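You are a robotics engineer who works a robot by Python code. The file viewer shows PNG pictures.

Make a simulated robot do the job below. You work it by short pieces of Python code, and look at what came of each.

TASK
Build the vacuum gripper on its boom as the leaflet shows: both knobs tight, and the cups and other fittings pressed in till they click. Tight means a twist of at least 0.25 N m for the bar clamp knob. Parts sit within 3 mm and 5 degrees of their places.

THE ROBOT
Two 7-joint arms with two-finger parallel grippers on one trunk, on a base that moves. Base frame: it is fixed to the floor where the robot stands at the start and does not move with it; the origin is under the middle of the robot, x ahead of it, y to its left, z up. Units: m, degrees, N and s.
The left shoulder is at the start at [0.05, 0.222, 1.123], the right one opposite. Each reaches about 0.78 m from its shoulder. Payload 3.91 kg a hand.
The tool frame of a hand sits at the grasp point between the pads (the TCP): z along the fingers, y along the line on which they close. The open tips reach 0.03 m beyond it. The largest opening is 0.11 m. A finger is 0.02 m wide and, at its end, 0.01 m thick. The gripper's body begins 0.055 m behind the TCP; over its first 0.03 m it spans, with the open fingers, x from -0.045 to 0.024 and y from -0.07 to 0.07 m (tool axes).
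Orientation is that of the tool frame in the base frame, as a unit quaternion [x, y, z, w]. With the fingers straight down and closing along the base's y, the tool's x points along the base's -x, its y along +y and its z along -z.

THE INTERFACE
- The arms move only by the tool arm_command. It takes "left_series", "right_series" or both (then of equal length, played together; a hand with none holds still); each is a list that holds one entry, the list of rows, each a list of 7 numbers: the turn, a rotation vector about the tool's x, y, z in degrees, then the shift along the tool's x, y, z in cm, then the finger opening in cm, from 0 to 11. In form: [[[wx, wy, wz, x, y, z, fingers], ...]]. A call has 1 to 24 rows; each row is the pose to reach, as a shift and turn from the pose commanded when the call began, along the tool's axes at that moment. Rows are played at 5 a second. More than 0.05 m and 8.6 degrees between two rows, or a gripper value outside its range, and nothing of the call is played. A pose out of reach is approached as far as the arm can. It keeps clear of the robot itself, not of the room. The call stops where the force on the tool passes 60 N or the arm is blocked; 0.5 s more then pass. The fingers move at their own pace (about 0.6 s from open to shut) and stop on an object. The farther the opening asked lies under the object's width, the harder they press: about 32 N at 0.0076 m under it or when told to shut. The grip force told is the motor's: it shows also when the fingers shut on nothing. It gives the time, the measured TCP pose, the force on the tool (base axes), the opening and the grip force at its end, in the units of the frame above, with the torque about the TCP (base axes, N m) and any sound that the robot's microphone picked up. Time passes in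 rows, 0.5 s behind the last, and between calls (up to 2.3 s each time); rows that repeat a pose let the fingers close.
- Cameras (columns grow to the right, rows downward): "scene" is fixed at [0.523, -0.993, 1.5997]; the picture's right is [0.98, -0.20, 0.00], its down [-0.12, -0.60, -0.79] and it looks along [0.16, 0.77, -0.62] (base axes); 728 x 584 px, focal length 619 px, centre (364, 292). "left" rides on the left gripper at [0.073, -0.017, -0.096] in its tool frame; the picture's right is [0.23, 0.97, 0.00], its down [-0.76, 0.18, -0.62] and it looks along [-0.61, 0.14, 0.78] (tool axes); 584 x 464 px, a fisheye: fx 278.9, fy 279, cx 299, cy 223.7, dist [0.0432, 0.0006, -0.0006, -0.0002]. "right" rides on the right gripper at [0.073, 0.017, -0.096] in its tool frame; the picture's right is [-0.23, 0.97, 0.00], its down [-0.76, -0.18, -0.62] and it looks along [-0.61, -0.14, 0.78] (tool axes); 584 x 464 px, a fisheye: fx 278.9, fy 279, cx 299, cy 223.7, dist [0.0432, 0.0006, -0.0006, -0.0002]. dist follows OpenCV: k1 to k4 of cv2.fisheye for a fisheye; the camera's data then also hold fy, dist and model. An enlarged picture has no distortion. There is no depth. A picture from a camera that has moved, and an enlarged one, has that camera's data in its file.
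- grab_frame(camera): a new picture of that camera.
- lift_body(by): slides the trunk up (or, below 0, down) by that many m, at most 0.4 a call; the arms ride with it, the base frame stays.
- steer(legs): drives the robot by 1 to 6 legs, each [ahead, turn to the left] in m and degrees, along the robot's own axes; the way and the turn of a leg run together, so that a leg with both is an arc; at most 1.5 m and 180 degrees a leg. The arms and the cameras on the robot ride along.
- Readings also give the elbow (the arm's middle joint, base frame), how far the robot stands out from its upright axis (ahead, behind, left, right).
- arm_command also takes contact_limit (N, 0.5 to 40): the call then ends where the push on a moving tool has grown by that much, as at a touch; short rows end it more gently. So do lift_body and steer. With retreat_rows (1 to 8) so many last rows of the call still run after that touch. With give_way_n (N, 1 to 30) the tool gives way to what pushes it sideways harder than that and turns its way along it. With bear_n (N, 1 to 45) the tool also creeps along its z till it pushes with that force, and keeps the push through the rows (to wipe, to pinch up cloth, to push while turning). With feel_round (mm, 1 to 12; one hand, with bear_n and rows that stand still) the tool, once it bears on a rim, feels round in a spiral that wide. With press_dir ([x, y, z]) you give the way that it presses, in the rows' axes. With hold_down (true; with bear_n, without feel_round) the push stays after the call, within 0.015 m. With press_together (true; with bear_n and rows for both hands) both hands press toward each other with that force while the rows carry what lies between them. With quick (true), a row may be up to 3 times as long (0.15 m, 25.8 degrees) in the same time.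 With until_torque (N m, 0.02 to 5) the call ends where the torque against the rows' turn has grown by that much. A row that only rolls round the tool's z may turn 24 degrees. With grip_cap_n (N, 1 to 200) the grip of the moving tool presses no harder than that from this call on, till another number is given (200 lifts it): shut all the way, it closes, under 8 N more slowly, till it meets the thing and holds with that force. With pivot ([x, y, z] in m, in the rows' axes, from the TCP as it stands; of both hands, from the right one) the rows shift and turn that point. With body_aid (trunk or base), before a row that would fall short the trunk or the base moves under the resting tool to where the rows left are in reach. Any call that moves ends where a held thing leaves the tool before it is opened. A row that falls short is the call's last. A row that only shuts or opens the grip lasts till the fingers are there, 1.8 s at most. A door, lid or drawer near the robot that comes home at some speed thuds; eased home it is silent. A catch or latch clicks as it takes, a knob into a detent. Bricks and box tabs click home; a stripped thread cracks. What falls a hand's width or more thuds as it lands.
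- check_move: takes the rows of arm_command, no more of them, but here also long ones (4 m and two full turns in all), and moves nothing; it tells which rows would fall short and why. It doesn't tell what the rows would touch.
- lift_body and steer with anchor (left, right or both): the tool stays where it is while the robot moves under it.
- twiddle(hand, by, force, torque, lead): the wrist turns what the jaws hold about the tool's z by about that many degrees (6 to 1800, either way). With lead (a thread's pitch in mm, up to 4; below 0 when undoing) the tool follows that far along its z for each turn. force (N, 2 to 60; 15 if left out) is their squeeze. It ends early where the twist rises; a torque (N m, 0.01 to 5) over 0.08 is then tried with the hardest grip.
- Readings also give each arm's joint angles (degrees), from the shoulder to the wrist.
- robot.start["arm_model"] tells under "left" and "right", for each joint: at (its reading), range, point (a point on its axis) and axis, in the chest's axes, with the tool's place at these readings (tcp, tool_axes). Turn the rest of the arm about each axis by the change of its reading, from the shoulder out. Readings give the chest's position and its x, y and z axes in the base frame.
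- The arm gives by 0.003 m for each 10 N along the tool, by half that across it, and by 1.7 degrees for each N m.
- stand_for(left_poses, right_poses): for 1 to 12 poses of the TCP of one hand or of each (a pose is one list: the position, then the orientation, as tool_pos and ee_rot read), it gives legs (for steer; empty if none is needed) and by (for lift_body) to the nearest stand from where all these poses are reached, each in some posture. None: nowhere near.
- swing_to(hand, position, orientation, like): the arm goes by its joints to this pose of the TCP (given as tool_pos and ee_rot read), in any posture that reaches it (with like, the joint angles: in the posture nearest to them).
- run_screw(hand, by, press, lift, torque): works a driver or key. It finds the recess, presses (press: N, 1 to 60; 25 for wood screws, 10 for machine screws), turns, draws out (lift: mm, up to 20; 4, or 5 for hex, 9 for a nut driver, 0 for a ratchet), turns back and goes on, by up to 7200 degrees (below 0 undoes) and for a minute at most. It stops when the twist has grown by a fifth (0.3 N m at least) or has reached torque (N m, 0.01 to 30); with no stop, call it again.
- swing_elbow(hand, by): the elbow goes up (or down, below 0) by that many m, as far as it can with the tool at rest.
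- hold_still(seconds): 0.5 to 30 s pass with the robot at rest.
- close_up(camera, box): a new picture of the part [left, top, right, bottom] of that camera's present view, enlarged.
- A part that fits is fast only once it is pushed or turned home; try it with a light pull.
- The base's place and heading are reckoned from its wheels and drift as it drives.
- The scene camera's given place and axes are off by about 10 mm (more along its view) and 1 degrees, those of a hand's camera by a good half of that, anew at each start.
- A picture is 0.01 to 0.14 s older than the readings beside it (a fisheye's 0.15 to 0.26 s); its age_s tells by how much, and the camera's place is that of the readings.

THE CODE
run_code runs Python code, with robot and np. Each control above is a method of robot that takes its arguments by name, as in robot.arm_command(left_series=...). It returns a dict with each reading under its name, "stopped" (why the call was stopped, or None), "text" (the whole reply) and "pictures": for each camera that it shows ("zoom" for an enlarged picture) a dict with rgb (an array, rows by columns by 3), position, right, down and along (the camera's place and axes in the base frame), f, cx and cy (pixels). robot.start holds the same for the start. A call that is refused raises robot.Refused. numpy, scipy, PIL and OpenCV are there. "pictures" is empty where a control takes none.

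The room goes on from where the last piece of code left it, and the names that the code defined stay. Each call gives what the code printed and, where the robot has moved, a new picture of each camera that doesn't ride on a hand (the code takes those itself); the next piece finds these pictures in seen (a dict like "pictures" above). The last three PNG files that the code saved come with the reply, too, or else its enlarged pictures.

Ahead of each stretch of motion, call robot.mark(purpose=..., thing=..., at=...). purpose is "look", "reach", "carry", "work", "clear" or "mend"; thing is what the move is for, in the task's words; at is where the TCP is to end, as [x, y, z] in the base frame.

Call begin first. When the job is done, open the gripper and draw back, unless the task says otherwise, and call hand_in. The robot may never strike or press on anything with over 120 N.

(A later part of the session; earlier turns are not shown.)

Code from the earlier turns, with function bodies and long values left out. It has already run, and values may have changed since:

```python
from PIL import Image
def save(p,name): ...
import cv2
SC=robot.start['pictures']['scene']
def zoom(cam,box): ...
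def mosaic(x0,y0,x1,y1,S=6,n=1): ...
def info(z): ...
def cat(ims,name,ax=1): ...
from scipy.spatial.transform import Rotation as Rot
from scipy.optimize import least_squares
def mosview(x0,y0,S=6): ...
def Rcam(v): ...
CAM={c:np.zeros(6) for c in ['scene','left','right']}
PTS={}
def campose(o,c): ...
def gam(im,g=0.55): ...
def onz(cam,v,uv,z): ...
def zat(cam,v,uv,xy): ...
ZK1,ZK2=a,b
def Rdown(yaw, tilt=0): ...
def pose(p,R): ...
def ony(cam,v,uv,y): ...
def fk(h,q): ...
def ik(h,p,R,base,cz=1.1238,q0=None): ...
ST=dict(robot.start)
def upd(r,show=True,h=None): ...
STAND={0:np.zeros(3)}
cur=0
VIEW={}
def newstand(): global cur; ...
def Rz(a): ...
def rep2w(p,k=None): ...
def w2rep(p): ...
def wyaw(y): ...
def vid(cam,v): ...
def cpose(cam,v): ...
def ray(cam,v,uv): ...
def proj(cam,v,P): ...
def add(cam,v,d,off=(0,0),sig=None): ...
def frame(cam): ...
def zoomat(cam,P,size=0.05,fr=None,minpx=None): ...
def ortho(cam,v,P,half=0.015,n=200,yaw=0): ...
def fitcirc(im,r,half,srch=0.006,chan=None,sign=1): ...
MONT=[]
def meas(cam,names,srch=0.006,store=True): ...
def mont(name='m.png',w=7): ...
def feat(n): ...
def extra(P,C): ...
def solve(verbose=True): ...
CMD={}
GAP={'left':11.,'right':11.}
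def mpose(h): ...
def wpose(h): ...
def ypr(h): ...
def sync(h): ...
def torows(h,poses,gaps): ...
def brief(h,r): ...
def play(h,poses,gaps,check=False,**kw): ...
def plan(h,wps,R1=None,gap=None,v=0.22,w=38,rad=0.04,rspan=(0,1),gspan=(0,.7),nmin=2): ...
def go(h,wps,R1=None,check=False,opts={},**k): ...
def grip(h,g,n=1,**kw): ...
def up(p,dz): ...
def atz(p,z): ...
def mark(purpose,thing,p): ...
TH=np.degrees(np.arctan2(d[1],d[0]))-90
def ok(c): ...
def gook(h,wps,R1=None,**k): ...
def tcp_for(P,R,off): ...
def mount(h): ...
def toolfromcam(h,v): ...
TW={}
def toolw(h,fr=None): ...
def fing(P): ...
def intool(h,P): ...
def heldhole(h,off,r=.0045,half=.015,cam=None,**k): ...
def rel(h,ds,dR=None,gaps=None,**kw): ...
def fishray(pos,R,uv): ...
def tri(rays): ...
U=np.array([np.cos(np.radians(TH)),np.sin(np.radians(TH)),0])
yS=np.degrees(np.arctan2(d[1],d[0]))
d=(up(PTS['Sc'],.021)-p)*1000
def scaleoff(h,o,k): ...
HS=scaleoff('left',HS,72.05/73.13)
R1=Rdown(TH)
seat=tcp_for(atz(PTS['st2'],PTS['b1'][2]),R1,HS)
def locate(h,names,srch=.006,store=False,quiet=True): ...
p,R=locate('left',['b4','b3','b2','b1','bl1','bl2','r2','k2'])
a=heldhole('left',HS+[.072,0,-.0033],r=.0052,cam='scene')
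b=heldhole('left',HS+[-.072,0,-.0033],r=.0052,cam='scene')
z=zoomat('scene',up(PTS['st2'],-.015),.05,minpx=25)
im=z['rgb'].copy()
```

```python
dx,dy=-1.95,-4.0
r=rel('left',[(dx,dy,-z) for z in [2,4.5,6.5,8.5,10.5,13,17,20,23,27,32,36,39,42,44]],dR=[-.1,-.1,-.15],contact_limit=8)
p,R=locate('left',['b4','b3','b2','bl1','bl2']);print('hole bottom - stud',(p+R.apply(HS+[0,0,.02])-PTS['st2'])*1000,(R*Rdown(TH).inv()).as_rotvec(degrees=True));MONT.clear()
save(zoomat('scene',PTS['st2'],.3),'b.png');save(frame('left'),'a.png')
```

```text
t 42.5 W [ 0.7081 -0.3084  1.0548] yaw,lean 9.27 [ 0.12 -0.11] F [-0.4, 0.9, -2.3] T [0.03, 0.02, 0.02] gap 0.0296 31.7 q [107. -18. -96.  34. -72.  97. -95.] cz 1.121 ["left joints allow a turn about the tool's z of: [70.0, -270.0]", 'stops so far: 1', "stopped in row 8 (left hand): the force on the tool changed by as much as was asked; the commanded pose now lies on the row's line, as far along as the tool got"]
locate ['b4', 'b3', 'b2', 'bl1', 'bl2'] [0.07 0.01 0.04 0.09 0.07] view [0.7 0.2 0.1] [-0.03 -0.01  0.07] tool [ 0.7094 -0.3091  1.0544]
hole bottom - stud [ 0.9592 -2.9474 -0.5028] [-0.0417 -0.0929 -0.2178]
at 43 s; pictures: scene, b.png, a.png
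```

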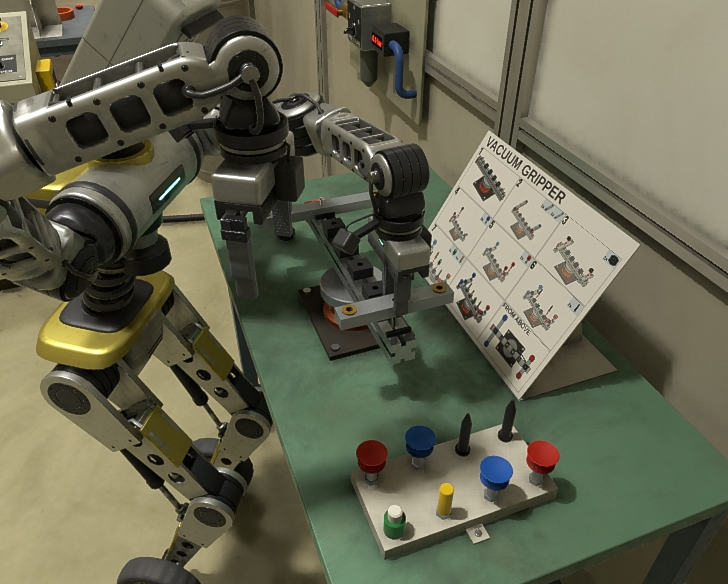

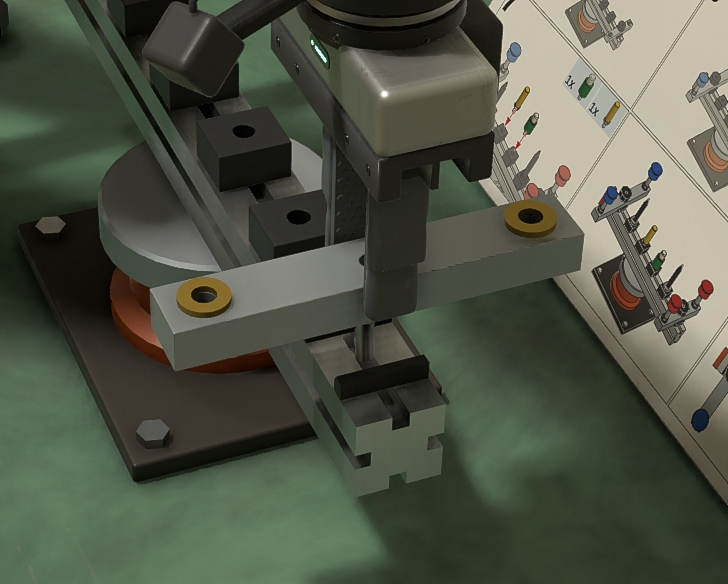

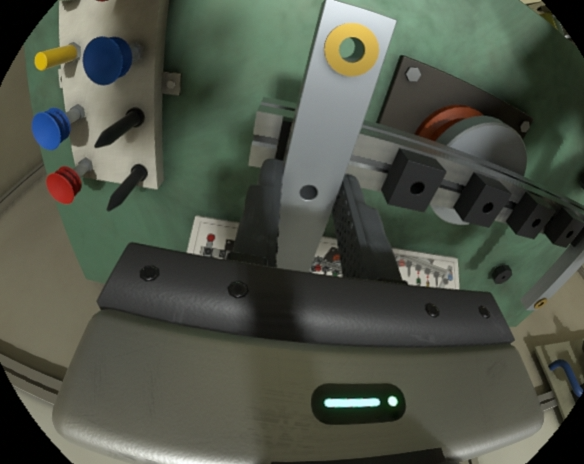

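```python
dx,dy=-0.9,3.0
r=rel('left',[(dx*.2,dy*.2,1),(dx,dy,1)]+[(dx,dy,-z) for z in [0,1.5,3.5,6,9,12,15,19,24,28,31,34,36]],dR=[0,0,.15],contact_limit=8)
p,R=locate('left',['b4','b3','b2','bl1','bl2']);print('hole bottom - stud',(p+R.apply(HS+[0,0,.02])-PTS['st2'])*1000,(R*Rdown(TH).inv()).as_rotvec(degrees=True));MONT.clear()
save(zoomat('scene',PTS['st2'],.3),'b.png');save(frame('left'),'a.png')
```

```text
t 44.4 W [ 0.7076 -0.3067  1.0541] yaw,lean 9.27 [ 0.37 -0.32] F [1.1, 0.4, -2.0] T [0.02, -0.04, -0.01] gap 0.0296 32.1 q [107. -17. -96.  38. -72.  96. -93.] cz 1.1211 ["left joints allow a turn about the tool's z of: [80.0, -270.0]", 'stops so far: 1', "stopped in row 7 (left hand): the force on the tool changed by as much as was asked; the commanded pose now lies on the row's line, as far along as the tool got"]
locate ['b4', 'b3', 'b2', 'bl1', 'bl2'] [0.1  0.03 0.08 0.11 0.08] view [ 0.5 -1.1 -0.7] [-0.05  0.06  0.02] tool [ 0.7073 -0.3063  1.0542]
hole bottom - stud [-1.1195 -0.3949 -0.7023] [-0.3001 -0.2071 -0.182 ]
at 44 s; pictures: scene, b.png, a.png
```

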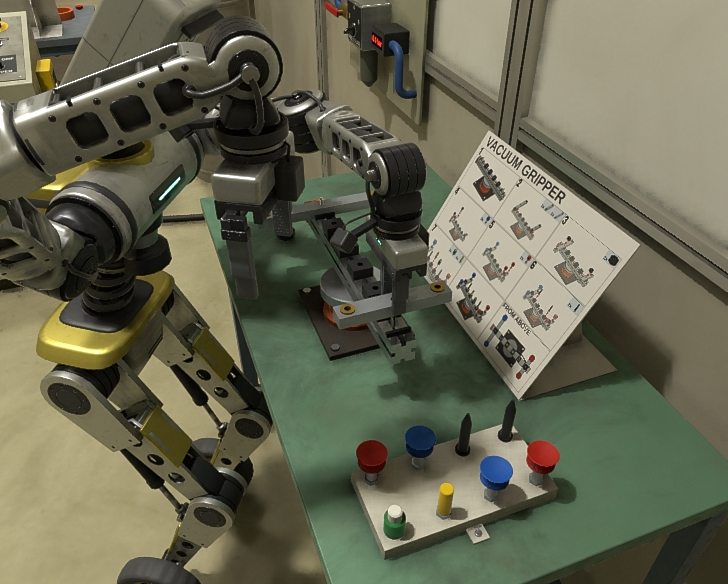

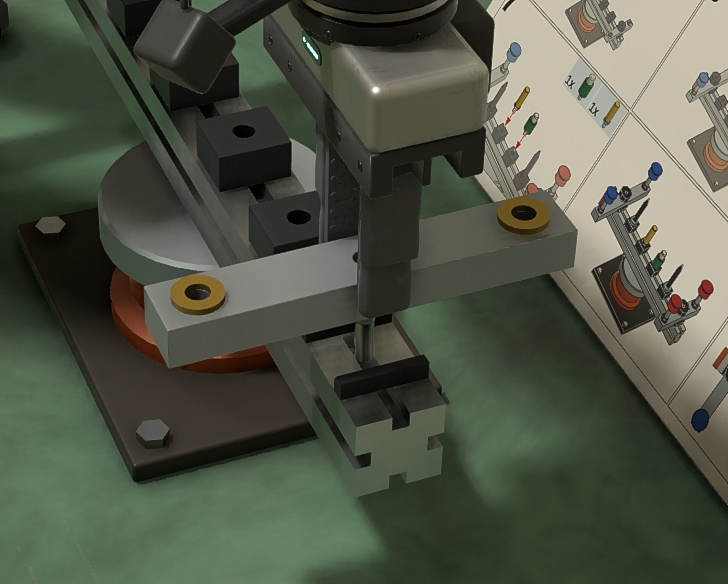

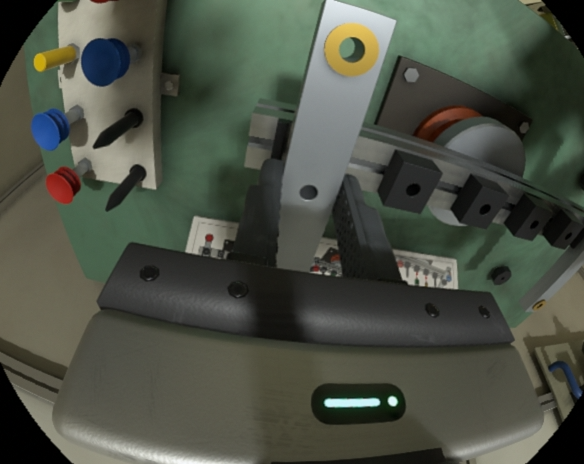

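```python
r=rel('left',[(0,0,0)]*3,bear_n=12,feel_round=2.5)
p,R=locate('left',['b4','b3','b2','bl1','bl2']);print('hole bottom - stud',(p+R.apply(HS+[0,0,.02])-PTS['st2'])*1000,(R*Rdown(TH).inv()).as_rotvec(degrees=True));MONT.clear()
save(zoomat('scene',PTS['st2'],.3),'b.png');save(frame('left'),'a.png')
```

```text
t 50.5 W [ 0.7094 -0.3073  1.02  ] yaw,lean 9.51 [-0.11 -0.01] F [-1.6, 2.2, -0.3] T [0.01, 0.04, 0.03] gap 0.0296 32.4 q [104. -16. -97.  40. -73.  94. -93.] cz 1.1209 ["left joints allow a turn about the tool's z of: [80.0, -270.0]", 'the left tool went since the first touch: [0.0017, -0.0012, -0.0196]', 'stops so far: 1', 'stopped in row 3 (left hand): it sank and bears again, or is held from two sides; the commanded pose is now the measured one']
locate ['b4', 'b3', 'b2', 'bl1'] [0.04 0.03 0.02 0.01] view [ 0.6 -0.   0.3] [-0.02  0.06 -0.03] tool [ 0.7095 -0.3063  1.0208]
hole bottom - stud [  0.8246  -0.0706 -34.0639] [ 0.06    0.2033 -0.1381]
at 51 s; pictures: scene, b.png, a.png
```

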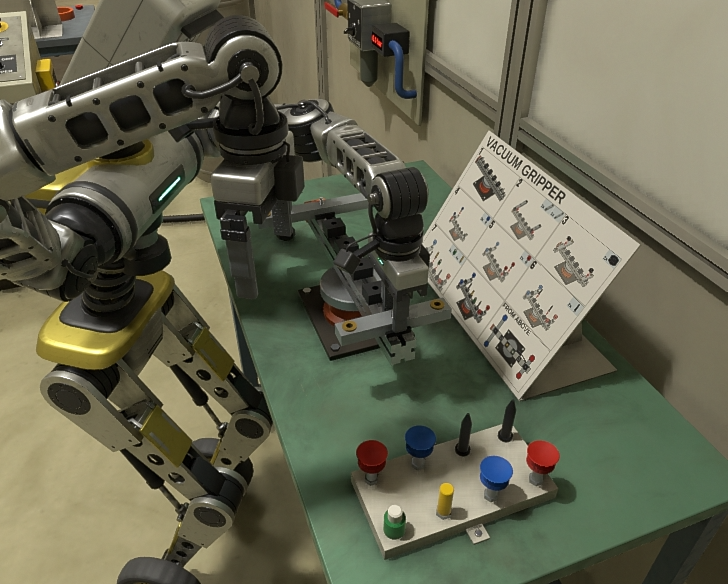

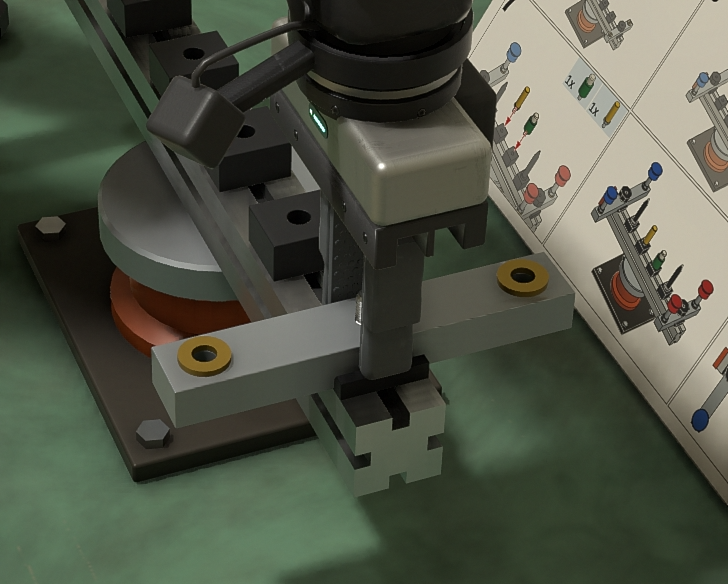

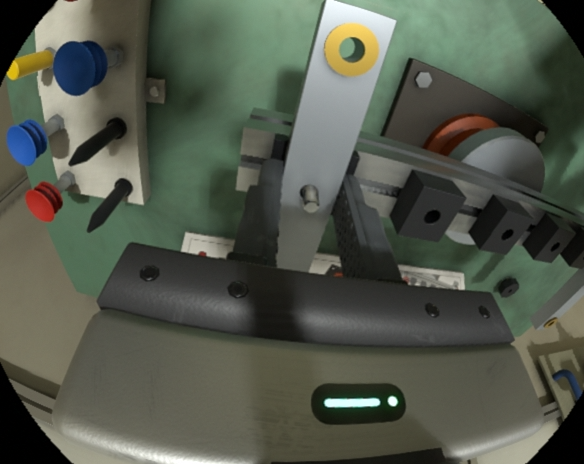

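```python
def plan(h,wps,R1=None,gap=None,v=0.22,w=38,rad=0.04,rspan=(0,1),gspan=(0,.7),nmin=2,soft=True):
    p0,R0=CMD[h];P=[p0]+[w2rep(p) for p in wps]
    R1=R0 if R1 is None else Rot.from_euler('z',-STAND[cur][2])*R1
    D=[P[0]]
    for i in range(1,len(P)-1):
        a,b=P[i-1]-P[i],P[i+1]-P[i];la,lb=np.linalg.norm(a),np.linalg.norm(b)
        rr=rad[i-1] if np.ndim(rad) else rad
        A=P[i]+a/la*min(rr,la*(.5 if i>1 else .99));B=P[i]+b/lb*min(rr,lb*(.5 if i<len(P)-2 else .99))
        D+=[(1-t)**2*A+2*t*(1-t)*P[i]+t*t*B for t in np.linspace(0,1,12)]
    D=np.array(D+[P[-1]]);s=np.r_[0,np.cumsum(np.linalg.norm(np.diff(D,axis=0),axis=1)+1e-9)];L=s[-1]
    rv=(R0.inv()*R1).as_rotvec();ang=np.degrees(np.linalg.norm(rv))
    smax=min(v/5,.049,min(w/5,8.5)/max(ang,1e-6)*L*(rspan[1]-rspan[0]))
    acc=[.012,.028];dec=[.0012,.006,.015,.028] if soft else [.008,.022]
    for n in range(nmin,100):
        st=np.array([min(smax,acc[i] if i<len(acc) else 1,dec[n-1-i] if n-1-i<len(dec) else 1) for i in range(n)])
        if st.sum()>=L: break
    f=np.cumsum(st)/st.sum();fr=np.clip((f-rspan[0])/(rspan[1]-rspan[0]),0,1)
    poses=[(np.array([np.interp(x*L,s,D[:,k]) for k in range(3)]),R0*Rot.from_rotvec(rv*y)) for x,y in zip(f,fr)]
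    g0=GAP[h];g1=g0 if gap is None else gap
    return poses,list(g0+(g1-g0)*np.clip((f-gspan[0])/(gspan[1]-gspan[0]),0,1))
KY={}
for n,Z,uvs in [('k1',ZK1,[(181,251),(217,191),(320,158),(430,171),(484,224),(449,285),(346,319),(233,305)]),('k2',ZK2,[(200,255),(234,198),(333,173),(441,193),(494,246),(463,303),(360,329),(251,309)])]:
    c=np.array([onz('scene',Z,uv,PTS[n][2]) for uv in uvs]);d=c-c.mean(0);a=np.degrees(np.angle(np.exp(8j*np.arctan2(d[:,1],d[:,0])).mean()))/8;KY[n]=a+22.5;print(n,c.mean(0)-PTS[n],np.hypot(d[:,0],d[:,1]).mean(),KY[n])
mark('clear','short cross bar',atz(wpose('left')[0],1.07))
grip('left',4.8)
mark('reach','bar clamp knob',up(PTS['k2'],.014))
gook('left',[atz(wpose('left')[0],1.07),atz(PTS['k2'],1.07),atz(PTS['k2'],.925)],Rdown(KY['k2']-45),gap=5.6,rad=[.022,.06],rspan=(.1,.8),v=.24)
p,R=locate('left',['k2']);print((PTS['k2']-p)*1000);mont()
save(zoomat('scene',up(PTS['k2'],.05),.4),'b.png');save(frame('left'),'a.png')
```

```text
k1 [0.0003 0.0001 0.    ] 0.02102103247063005 21.403782721061237
k2 [-0.     -0.0001  0.    ] 0.021018269978071907 14.363333453095594
t 51.1 W [ 0.711  -0.3057  1.0196] yaw,lean 9.51 [0. 0.] F [0.3, 1.0, 0.3] T [0.0, -0.04, 0.02] gap 0.0476 0.0 q [104. -16. -97.  39. -73.  94. -93.] cz 1.1211 ["left joints allow a turn about the tool's z of: [80.0, -270.0]", 'stops so far: 1']
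rows 18
every row is in reach
rows 18
t 54.9 W [0.8221 0.1531 0.9256] yaw,lean -30.52 [ 0.08 -0.14] F [0.3, -0.4, 0.9] T [-0.01, -0.04, -0.04] gap 0.0566 0.0 q [  97.   70. -100.  101.  -88.   86. -157.] cz 1.1235 ["left joints allow a turn about the tool's z of: [10.0, -330.0]", 'stops so far: 1']
locate ['k2'] [0.01] view [0.7 0.5 0.3] [-0.01  0.01  0.  ] tool [0.8237 0.1532 0.926 ]
[ -2.2607  -0.7953 -44.8444]
at 55 s; pictures: scene, m.png, b.png, a.png
```

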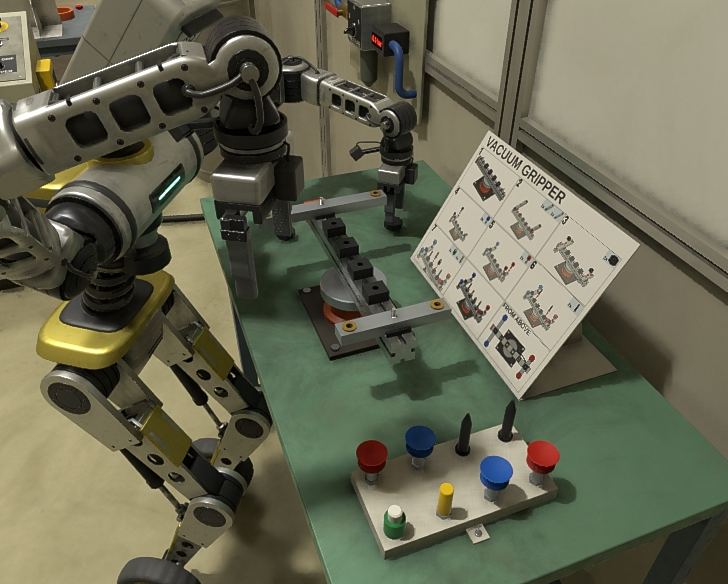

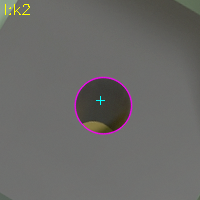

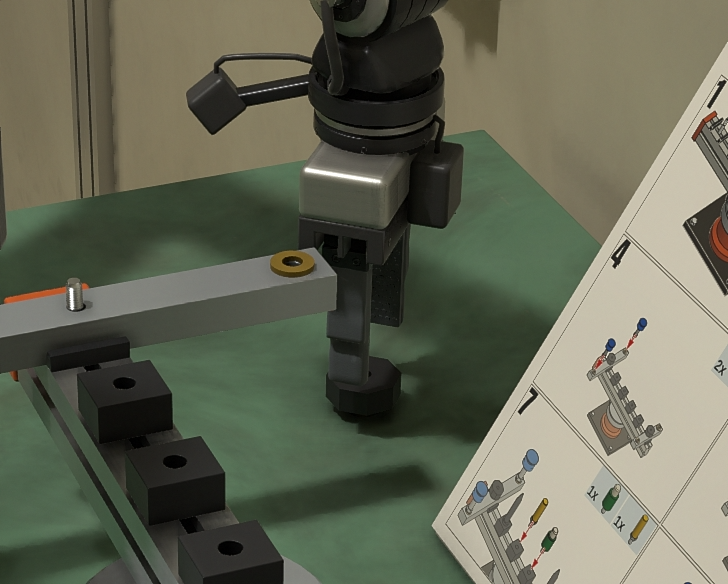

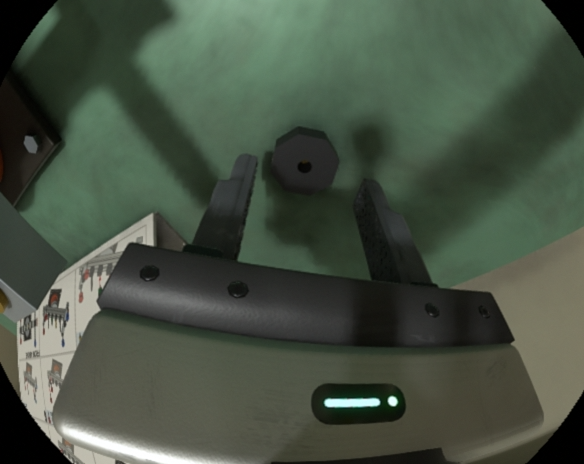

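```python
zs=PTS['b1'][2]+.0032
PTS['so1']=atz(PTS['st1']-U*.112,zs);PTS['so2']=atz(PTS['st1']+U*.112,zs);PTS['so3']=atz(PTS['st2']-U*.072,zs);PTS['so4']=atz(PTS['st2']+U*.072,zs)
PTS.update(meas('scene',['so2','so3','so4'],store=False))
d=np.array([-1.7,-.6,-31])
rel('left',[(d[0]*.7,d[1]*.7,d[2]*.35),(d[0],d[1],d[2]*.8),d])
grip('left',0,2)
toolw('left');HK=heldhole('left',[0,0,intool('left',PTS['k2'])[2]],r=.0042);mont()
p,R=TW['left'];Z=zoomat('left',p+R.apply(HK),.06);Image.fromarray(gam(ortho('left',Z,p+R.apply(HK),.025,600,yaw=ypr('left')[0]))).save('a.png')
```

```text
scene so2 d [ 0.58 -0.75] r 5.23 s 1.0
scene so3 d [ 0.64 -0.31] r 5.24 s 1.09
scene so4 d [ 0.46 -0.47] r 5.24 s 1.22
t 55.9 W [0.8205 0.151  0.8955] yaw,lean -30.52 [ 0.08 -0.14] F [0.1, 0.3, 0.5] T [-0.01, -0.02, 0.02] gap 0.0566 0.1 q [  93.   70. -101.  101.  -90.   82. -157.] cz 1.1235 ["left joints allow a turn about the tool's z of: [10.0, -320.0]", 'stops so far: 1']
t 56.7 W [0.8203 0.1515 0.895 ] yaw,lean -30.63 [ 0.08 -0.14] F [-0.2, 0.4, 0.2] T [0.04, 0.02, 0.02] gap 0.0378 31.8 q [  93.   70. -101.  101.  -90.   82. -157.] cz 1.1234 ["left joints allow a turn about the tool's z of: [10.0, -320.0]", 'stops so far: 1']
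held left [-0.58 -0.02 13.85] r 4.29 s 1.6
at 57 s; pictures: scene, m.png, a.png
```

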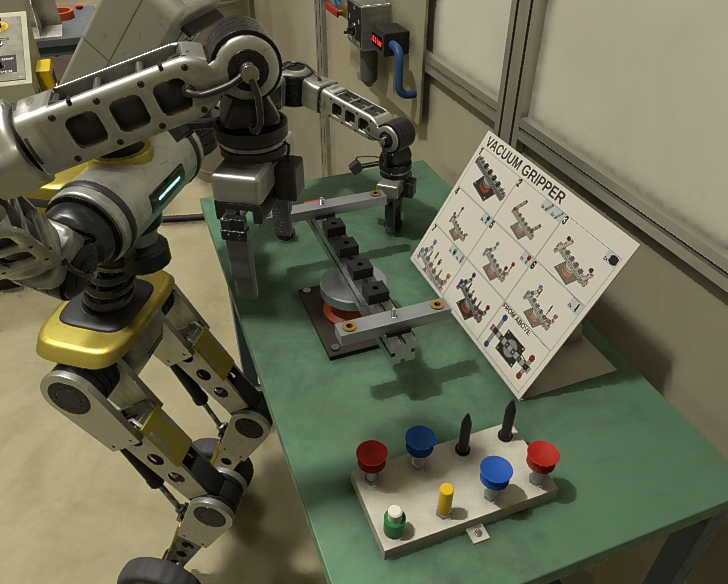

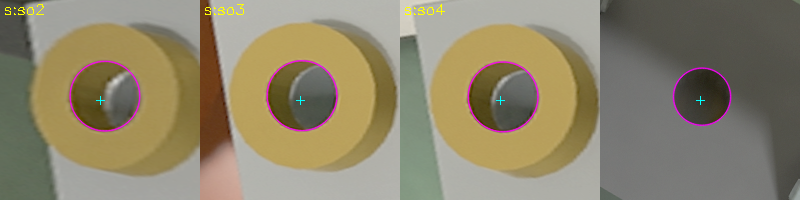

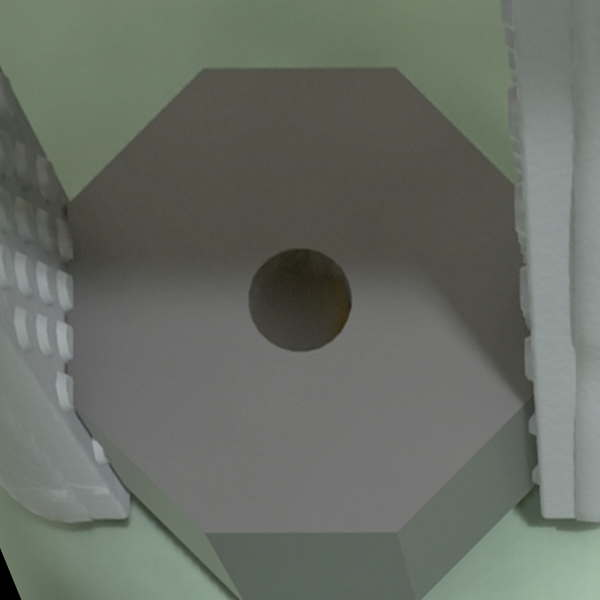

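```python
R1=Rdown(TH+90);tg=tcp_for(up(PTS['st2'],.022),R1,HK)
mark('carry','bar clamp knob',tg)
gook('left',[atz(wpose('left')[0],1.075),[.715,-.2,1.075],up(tg,.008)],R1,rad=[.07,.05],v=.24,w=42,rspan=(.1,.97))
heldhole('left',HK,r=.0042)
p,R=locate('left',['so3','so4','so2']);print('knob bottom - stud',(p+R.apply(HK+[0,0,.022])-PTS['st2'])*1000,(R*R1.inv()).as_rotvec(degrees=True))
heldhole('left',HK,r=.0042,cam='scene');mont()
save(zoomat('scene',up(PTS['st2'],.02),.2),'b.png');save(frame('left'),'a.png')
```

```text
rows 22
every row is in reach
rows 22
t 61.5 W [ 0.7085 -0.3071  1.0593] yaw,lean 99.57 [0.06 0.25] F [0.0, 0.1, -0.1] T [-0.01, 0.01, 0.0] gap 0.0381 32.2 q [109. -18. -99.  34. -67.  97.  -6.] cz 1.1227 ["left joints allow a turn about the tool's z of: [160.0, -180.0]", 'stops so far: 1']
held left [-0.69 -0.   13.85] r 4.3 s 1.7
locate ['so3', 'so4'] [0.02 0.01] view [ 0.7 -0.2 -0.4] [ 0.01 -0.01 -0.03] tool [ 0.7087 -0.3068  1.0591]
knob bottom - stud [-0.1716 -0.0183  8.388 ] [ 0.1471 -0.0646 -0.0368]
held scene [-0.5  -0.43 13.85] r 4.26 s 1.91
at 62 s; pictures: scene, m.png, b.png, a.png
```

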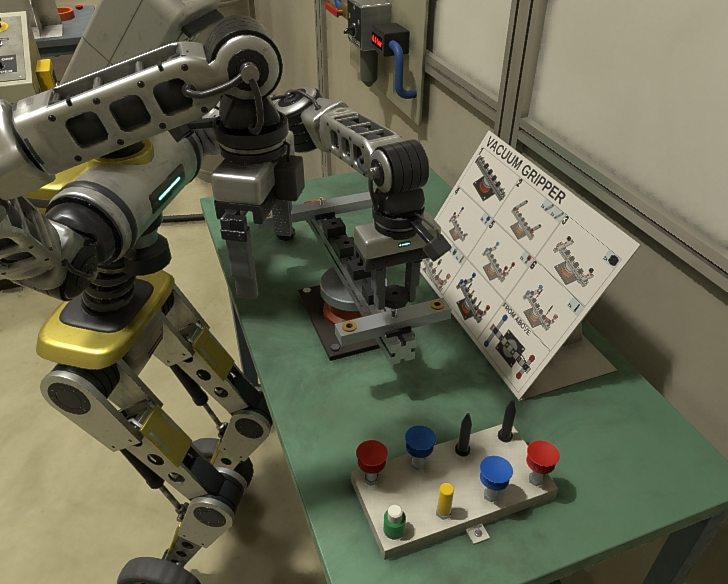

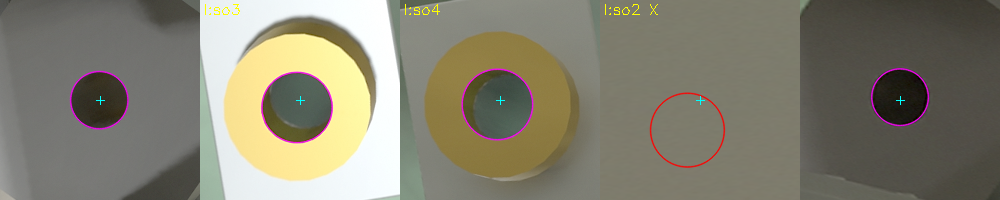

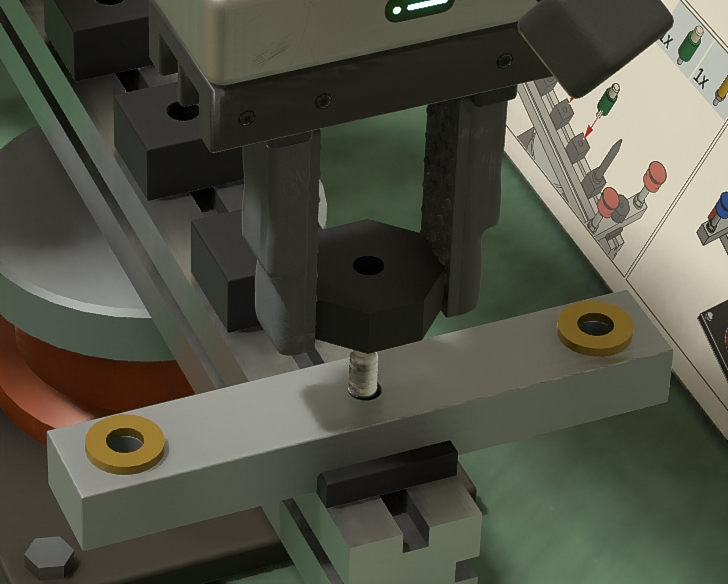

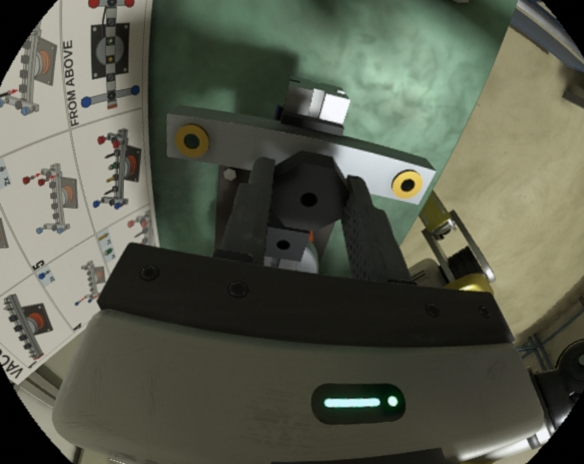

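```python
r=rel('left',[(0,0,-z) for z in [3,6,8,9.5,11,12.5,14,16,18,20]],contact_limit=5)
heldhole('left',HK,r=.0042)
p,R=locate('left',['so3','so4']);print('knob bottom - stud',(p+R.apply(HK+[0,0,.022])-PTS['st2'])*1000,(R*R1.inv()).as_rotvec(degrees=True))
heldhole('left',HK,r=.0042,cam='scene');mont()
save(zoomat('scene',up(PTS['st2'],.02),.15),'b.png')
```

```text
t 64.3 W [ 0.7081 -0.3068  1.042 ] yaw,lean 99.57 [-0.01  0.16] F [-0.6, -0.2, 0.4] T [-0.02, 0.0, -0.01] gap 0.0381 32.3 q [ 107.  -17. -100.   37.  -68.   95.   -4.] cz 1.1227 ["left joints allow a turn about the tool's z of: [170.0, -180.0]", 'stops so far: 1', "stopped in row 10 (left hand): the force on the tool changed by as much as was asked; the commanded pose now lies on the row's line, as far along as the tool got"]
held left [-0.7  -0.02 13.85] r 4.29 s 1.59
locate ['so3', 'so4'] [0.02 0.03] view [ 0.3 -0.5  0. ] [ 0.   -0.01  0.05] tool [ 0.7089 -0.3068  1.0419]
knob bottom - stud [-0.0212 -0.0137 -8.803 ] [ 0.1761 -0.0351 -0.0548]
held scene [-0.64 -0.04 13.85] r 4.23 s 1.73
at 64 s; pictures: scene, m.png, b.png
```

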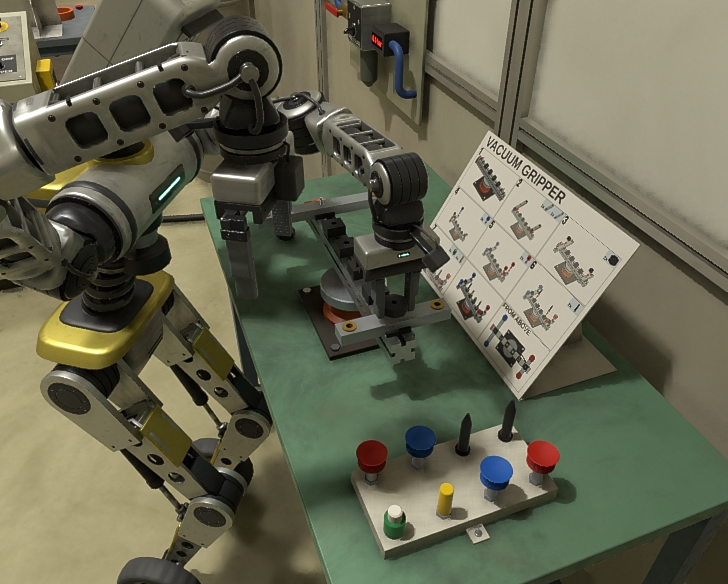

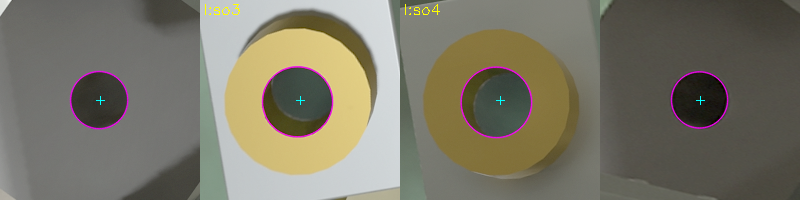

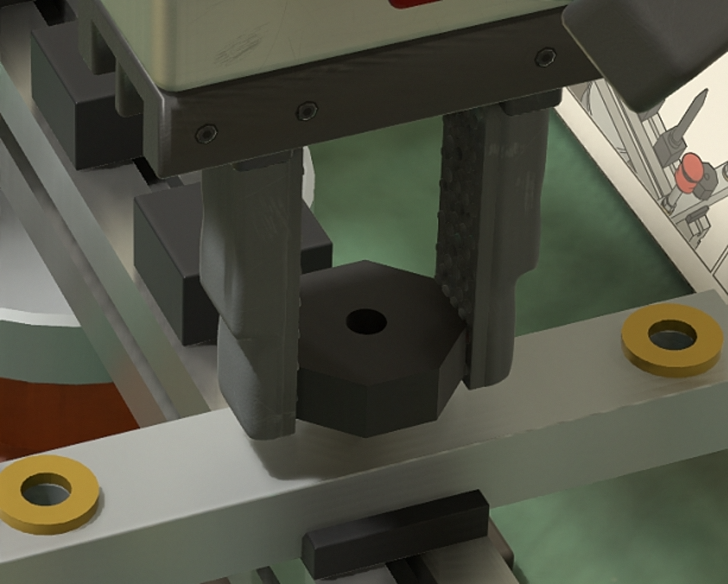

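```python
def knobz(st,guess):
    P=atz(PTS[st],guess);v=zoomat('scene',P,.04);im=ortho('scene',v,P,.015);d,rr,s,_=fitcirc(im,.0042,.015,srch=.008);MONT.append(gam(im))
    X=zat('scene',v,proj('scene',v,P+d),PTS[st]);print('knob top',X,'side',((X-PTS[st])[:2]*1000).round(2),round(s,2));return X[2]
knobz('st2',1.028)
mark('work','bar clamp knob',atz(PTS['st2'],1.037))
r=robot.twiddle(hand='left',by=720,force=20,torque=0.45,lead=1.25);upd(r,False);sync('left');brief('left',r)
knobz('st2',1.026);mont()
save(zoomat('scene',up(PTS['st2'],.02),.15),'b.png');save(frame('left'),'a.png')
```

```text
knob top [ 0.7088 -0.3061  1.0281] side [-0.02  0.01] 1.72
t 93.7 W [ 0.709  -0.3055  1.0378] yaw,lean 98.68 [-0.6   0.36] F [0.4, 0.0, 0.0] T [-0.01, 0.02, 0.02] gap 0.0583 0.0 q [104. -17. -91.  37. -78.  98.  -4.] cz 1.1227 ['stops so far: 1', 'fingers rolled: 720.0', 'strokes: 6']
knob top [ 0.7088 -0.3061  1.0256] side [-0.02  0.  ] 1.74
at 94 s; pictures: scene, m.png, b.png, a.png
```

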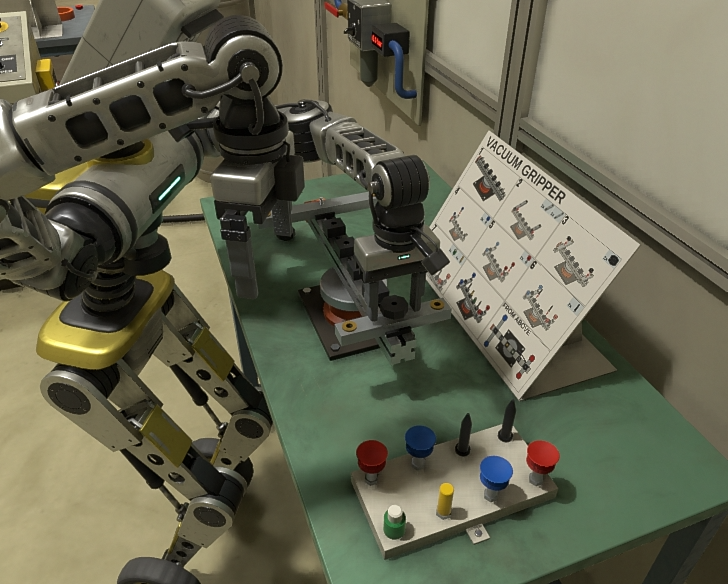

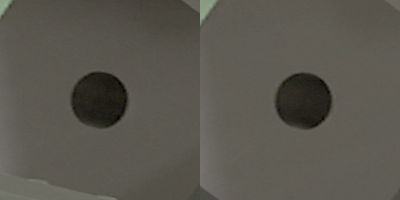

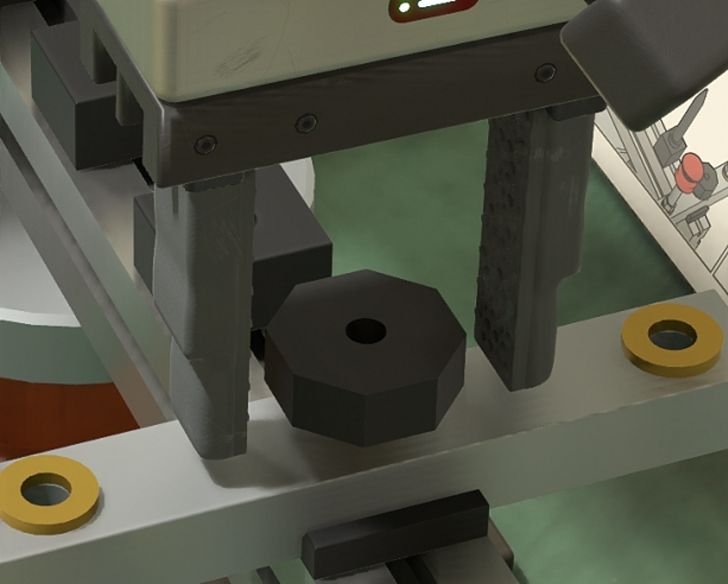

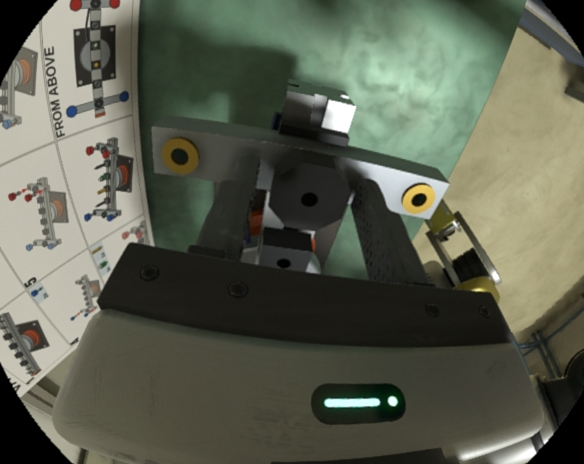

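```python
r=robot.twiddle(hand='left',by=1080,force=20,torque=0.45,lead=1.25);upd(r,False);sync('left');brief('left',r);GAP['left']=ST['left_finger_gap']*100
knobz('st2',1.023);mont()
save(zoomat('scene',up(PTS['st2'],.02),.15),'b.png');save(frame('left'),'a.png')
```

```text
t 133.3 W [ 0.7088 -0.3049  1.0353] yaw,lean 157.74 [-0.79  0.74] F [-0.3, 0.0, 0.0] T [-0.01, 0.01, -0.02] gap 0.0584 0.0 q [103. -17. -91.  36. -78.  98.  55.] cz 1.1227 ['stops so far: 1', 'fingers rolled: 733.0', 'strokes: 7', 'stopped: the twist at the wrist rose to the torque asked for']
knob top [ 0.7106 -0.3066  1.022 ] side [ 1.74 -0.47] 0.23
at 133 s; pictures: scene, m.png, b.png, a.png
```

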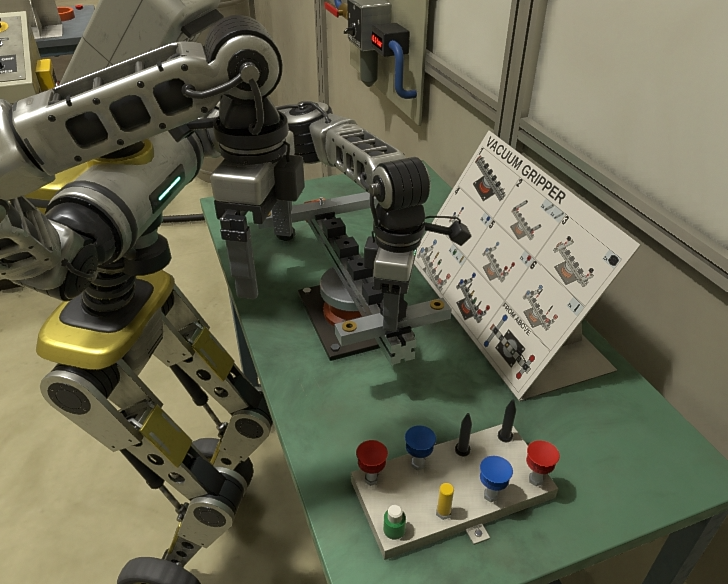

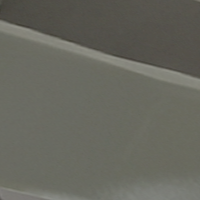

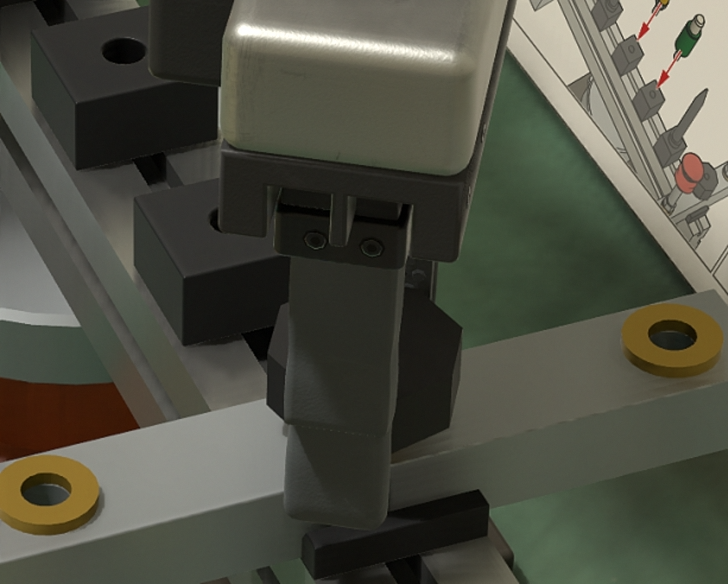

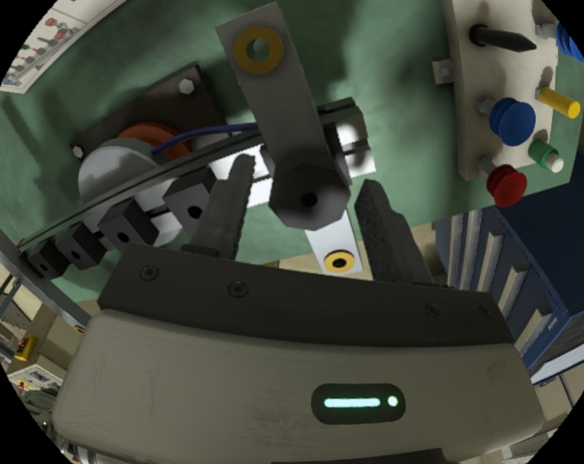

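```python
z=zoom('scene',[110,330,330,584]);save(z,'a.png');ZW=z
print(onz('scene',SC,(258,434),0))
def P_(n,z): return atz(PTS[n],z)
seqR=[('bl2',P_('bl2',.94)),('mid',[.76,-.4,1.11]),('so2u',P_('so2',1.11)),('so2',P_('so2',1.06)),('mid',[.65,-.2,1.11]),('so1u',P_('so1',1.11)),('so1',P_('so1',1.06)),('mid',[.7,-.3,1.11]),('r2u',P_('r2',1.02)),('r2',P_('r2',.94)),('so4',P_('so4',1.06)),('r1',P_('r1',.94)),('so3u',P_('so3',1.11)),('so3',P_('so3',1.06)),('b1',P_('b1',1.06)),('b4hi',P_('b4',1.15)),('gr',P_('gr',.92))]
for base,cz in [((.288,-.017,22),1.123),((.32,-.025,18),1.123)]:
  for q0 in [ST['right_joint angles']]:
    q=q0;print(base,cz)
    for n,p in seqR:
        q,e,el=ik('right',p,Rdown(TH),base,cz,q0=q);print(' ',n,q.round(),round(e,1),el.round(2))
  q=ST['left_joint angles']
  for n,p,y in [('k1u',P_('k1',1.08),66),('k1',P_('k1',.895),21),('s1u',P_('st1',1.07),66),('s1',P_('st1',1.035),66)]:
        q,e,el=ik('left',p,Rdown(y),base,cz,q0=q);print(' L',n,q.round(),round(e,1),el.round(2))
```

```text
[0.4425 0.3499 0.    ]
(0.288, -0.017, 22) 1.123
  bl2 [ -41.   79.   57.   67.   76. -100.  -20.] 0.0 [ 0.51 -0.49  1.08]
  mid [ -64.   84.   94.   98.   91. -113.   14.] 53.5 [ 0.52 -0.48  1.12]
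  so2u [-64. 145.  86.  93. 112. -95.  72.] 45.5 [ 0.69 -0.26  1.23]
  so2 [-64. 145.  79.  96. 111. -88.  72.] 40.0 [ 0.69 -0.26  1.23]
  mid [ -43.  101.   81.  128.  122. -113.   68.] 0.0 [ 0.58 -0.45  1.18]
  so1u [-49. 145.  90. 127. 131. -86. 104.] 32.0 [ 0.65 -0.28  1.29]
  so1 [-58. 145.  90. 132. 122. -83. 109.] 32.2 [ 0.68 -0.27  1.26]
  mid [ 29. 118. -11. 115. 121. -98.  30.] 0.0 [ 0.47 -0.47  1.25]
  r2u [  75.   76.  -38.   42.   58. -111.  -29.] 0.0 [ 0.6  -0.44  1.12]
  r2 [ 56.  80. -41.  46.  75. -97. -25.] 0.0 [ 0.58 -0.45  1.1 ]
  so4 [  98.   84.  -74.  103.   97. -113.   33.] 0.0 [ 0.57 -0.46  1.14]
  r1 [ 98. 130. -91. 110.  87. -96.  -7.] 0.0 [ 0.35 -0.49  1.1 ]
  so3u [  66.  111.  -32.  125.  120. -113.   37.] 0.0 [ 0.45 -0.5   1.18]
  so3 [  67.  116.  -44.  131.  115. -102.   34.] 0.0 [ 0.42 -0.5   1.18]
  b1 [  92.   42.  -66.  120.  105. -111.   93.] 0.0 [ 0.7  -0.29  1.14]
  b4hi [ 168.   73. -132.  114.  121. -113.   51.] 0.0 [ 0.55 -0.45  1.22]
  gr [ 122.  127.  -99.   91.   71. -107.  -25.] 0.0 [ 0.39 -0.49  1.03]
 L k1u [ 96.  23. -67. 111. -75. 111. -44.] 0.0 [0.47 0.4  1.16]
 L k1 [ 79.  28. -87. 118. -99.  93. -91.] 0.0 [0.45 0.42 1.07]
 L s1u [100.   0. -75.  88. -80. 105. -46.] 0.0 [0.53 0.3  1.18]
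 L s1 [ 97.   1. -78.  90. -83. 102. -45.] 0.0 [0.53 0.3  1.16]
(0.32, -0.025, 18) 1.123
  bl2 [ -41.   78.   55.   76.   78. -101.  -15.] 0.0 [ 0.51 -0.51  1.08]
  mid [  29.  101.   -4.   99.  105. -113.   17.] 0.0 [ 0.52 -0.5   1.18]
  so2u [-64. 145.  88. 100. 113. -92.  75.] 72.1 [ 0.7  -0.3   1.23]
  so2 [-64. 145.  81. 103. 112. -84.  75.] 67.2 [ 0.7  -0.3   1.23]
  mid [ -49.  107.   90.  131.  126. -110.   73.] 0.0 [ 0.6  -0.46  1.19]
  so1u [-45. 145.  90. 130. 135. -80. 102.] 61.5 [ 0.66 -0.31  1.3 ]
  so1 [-55. 145.  90. 135. 124. -78. 107.] 63.3 [ 0.68 -0.3   1.27]
  mid [  18.   99.   15.  120.  116. -113.   44.] 0.0 [ 0.53 -0.5   1.18]
  r2u [  64.   77.  -31.   56.   65. -113.  -21.] 0.0 [ 0.6  -0.47  1.11]
  r2 [ 47.  82. -35.  59.  79. -97. -18.] 0.0 [ 0.57 -0.48  1.1 ]
  so4 [  94.   81.  -69.  109.   99. -113.   38.] 0.0 [ 0.59 -0.48  1.13]
  r1 [ 94. 129. -90. 116.  89. -94.  -5.] 0.0 [ 0.35 -0.51  1.11]
  so3u [  62.  108.  -24.  130.  123. -113.   42.] 0.0 [ 0.46 -0.51  1.18]
  so3 [  64.  114.  -38.  136.  117. -101.   38.] 0.0 [ 0.44 -0.51  1.18]
  b1 [  93.   34.  -66.  121.  106. -111.   99.] 0.0 [ 0.73 -0.29  1.14]
  b4hi [ 151.   72. -113.  117.  124. -113.   57.] 0.0 [ 0.58 -0.47  1.22]
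  gr [ 116.  127. -100.   97.   76. -103.  -21.] 0.0 [ 0.38 -0.5   1.05]
 L k1u [100.  33. -68. 122. -68. 108. -38.] 0.0 [0.5  0.42 1.17]
 L k1 [ 81.  37. -90. 129. -99.  91. -85.] 0.0 [0.48 0.43 1.08]
 L s1u [104.   9. -78. 100. -74. 101. -38.] 0.0 [0.56 0.32 1.2 ]
 L s1 [101.  10. -81. 103. -77.  98. -37.] 0.0 [0.57 0.32 1.18]
at 133 s; pictures: a.png
```

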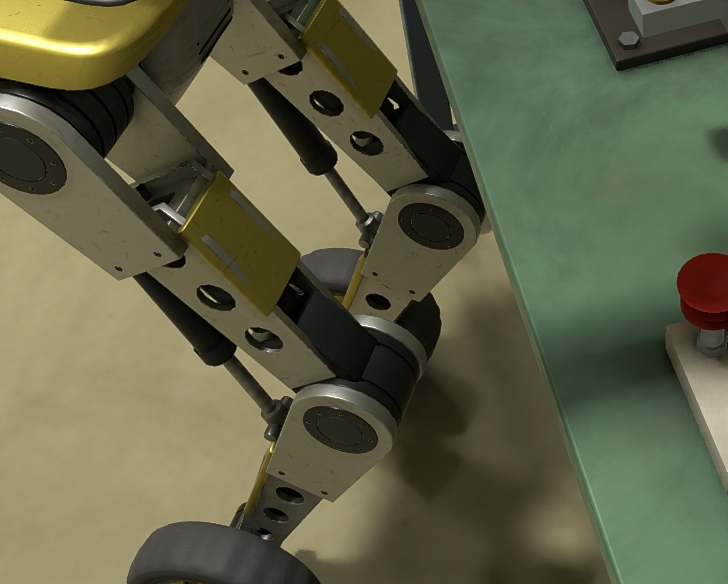

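```python
mark('clear','bar clamp knob',[.66,-.2,1.09])
gook('left',[atz(wpose('left')[0],1.09),[.66,-.2,1.09]],Rdown(70),rad=.025,w=42,rspan=(.18,1),soft=False)
knobz('st2',1.023)
mark('reach','second bar clamp knob',up(PTS['k1'],.014))
r=upd(robot.steer(legs=[[0,44.5]]));newstand();sync('left');sync('right')
l=frame('left');rr=frame('right');cat([l,rr],'a.png');mont()
```

```text
rows 14
every row is in reach
rows 14
t 136.6 W [ 0.6589 -0.2026  1.0904] yaw,lean 69.8 [0. 0.] F [0.8, 0.0, -0.3] T [0.0, -0.02, 0.02] gap 0.0584 0.2 q [108.   8. -83.  82. -73. 101. -11.] cz 1.1224 ["left joints allow a turn about the tool's z of: [160.0, -220.0]", 'stops so far: 1']
knob top [ 0.7088 -0.3061  1.023 ] side [-0.03  0.01] 2.15
t: 139.1 | left_tool_pos: [0.6843, 0.1119, 1.0895] | left_ee_rot: [0.841, -0.541, 0.001, 0.001] | left_wrist_force: [0.0, 0.1, -0.4] | left_ft_torque: [0.04, 0.03, 0.0] | left_finger_gap: 0.0584 | left_grasp_force: 0.0 | left_joint angles: [108.1, 8.1, -83.3, 81.9, -73.2, 101.2, -10.6] | left_elbow: [0.5084, 0.3302, 1.2185] | right_tool_pos: [0.7507, -0.1451, 1.2431] | right_ee_rot: [-0.186, 0.982, 0.0, 0.001] | right_wrist_force: [0.1, 0.2, -0.5] | right_ft_torque: [-0.01, 0.0, 0.01] | right_finger_gap: 0.1101 | right_grasp_force: 0.1 | right_joint angles: [-17.9, 139.4, 43.1, 84.7, 136.6, -105.3, 28.3] | right_elbow: [0.5636, -0.3422, 1.343] | trunk travel left (down, up): [-0.365, 0.117] | robot x, y, heading: [0.284, -0.0195, 21.5] | stands out: [0.473, 0.293, 0.304, 0.48] | chest position: [0.2883, -0.0188, 1.1224] | chest axes: [[0.9297, 0.3683, 0.0001], [-0.3683, 0.9297, 0.0003], [0.0, -0.0003, 1.0]] | stops so far: 1
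at 139 s; pictures: scene, a.png, m.png
```

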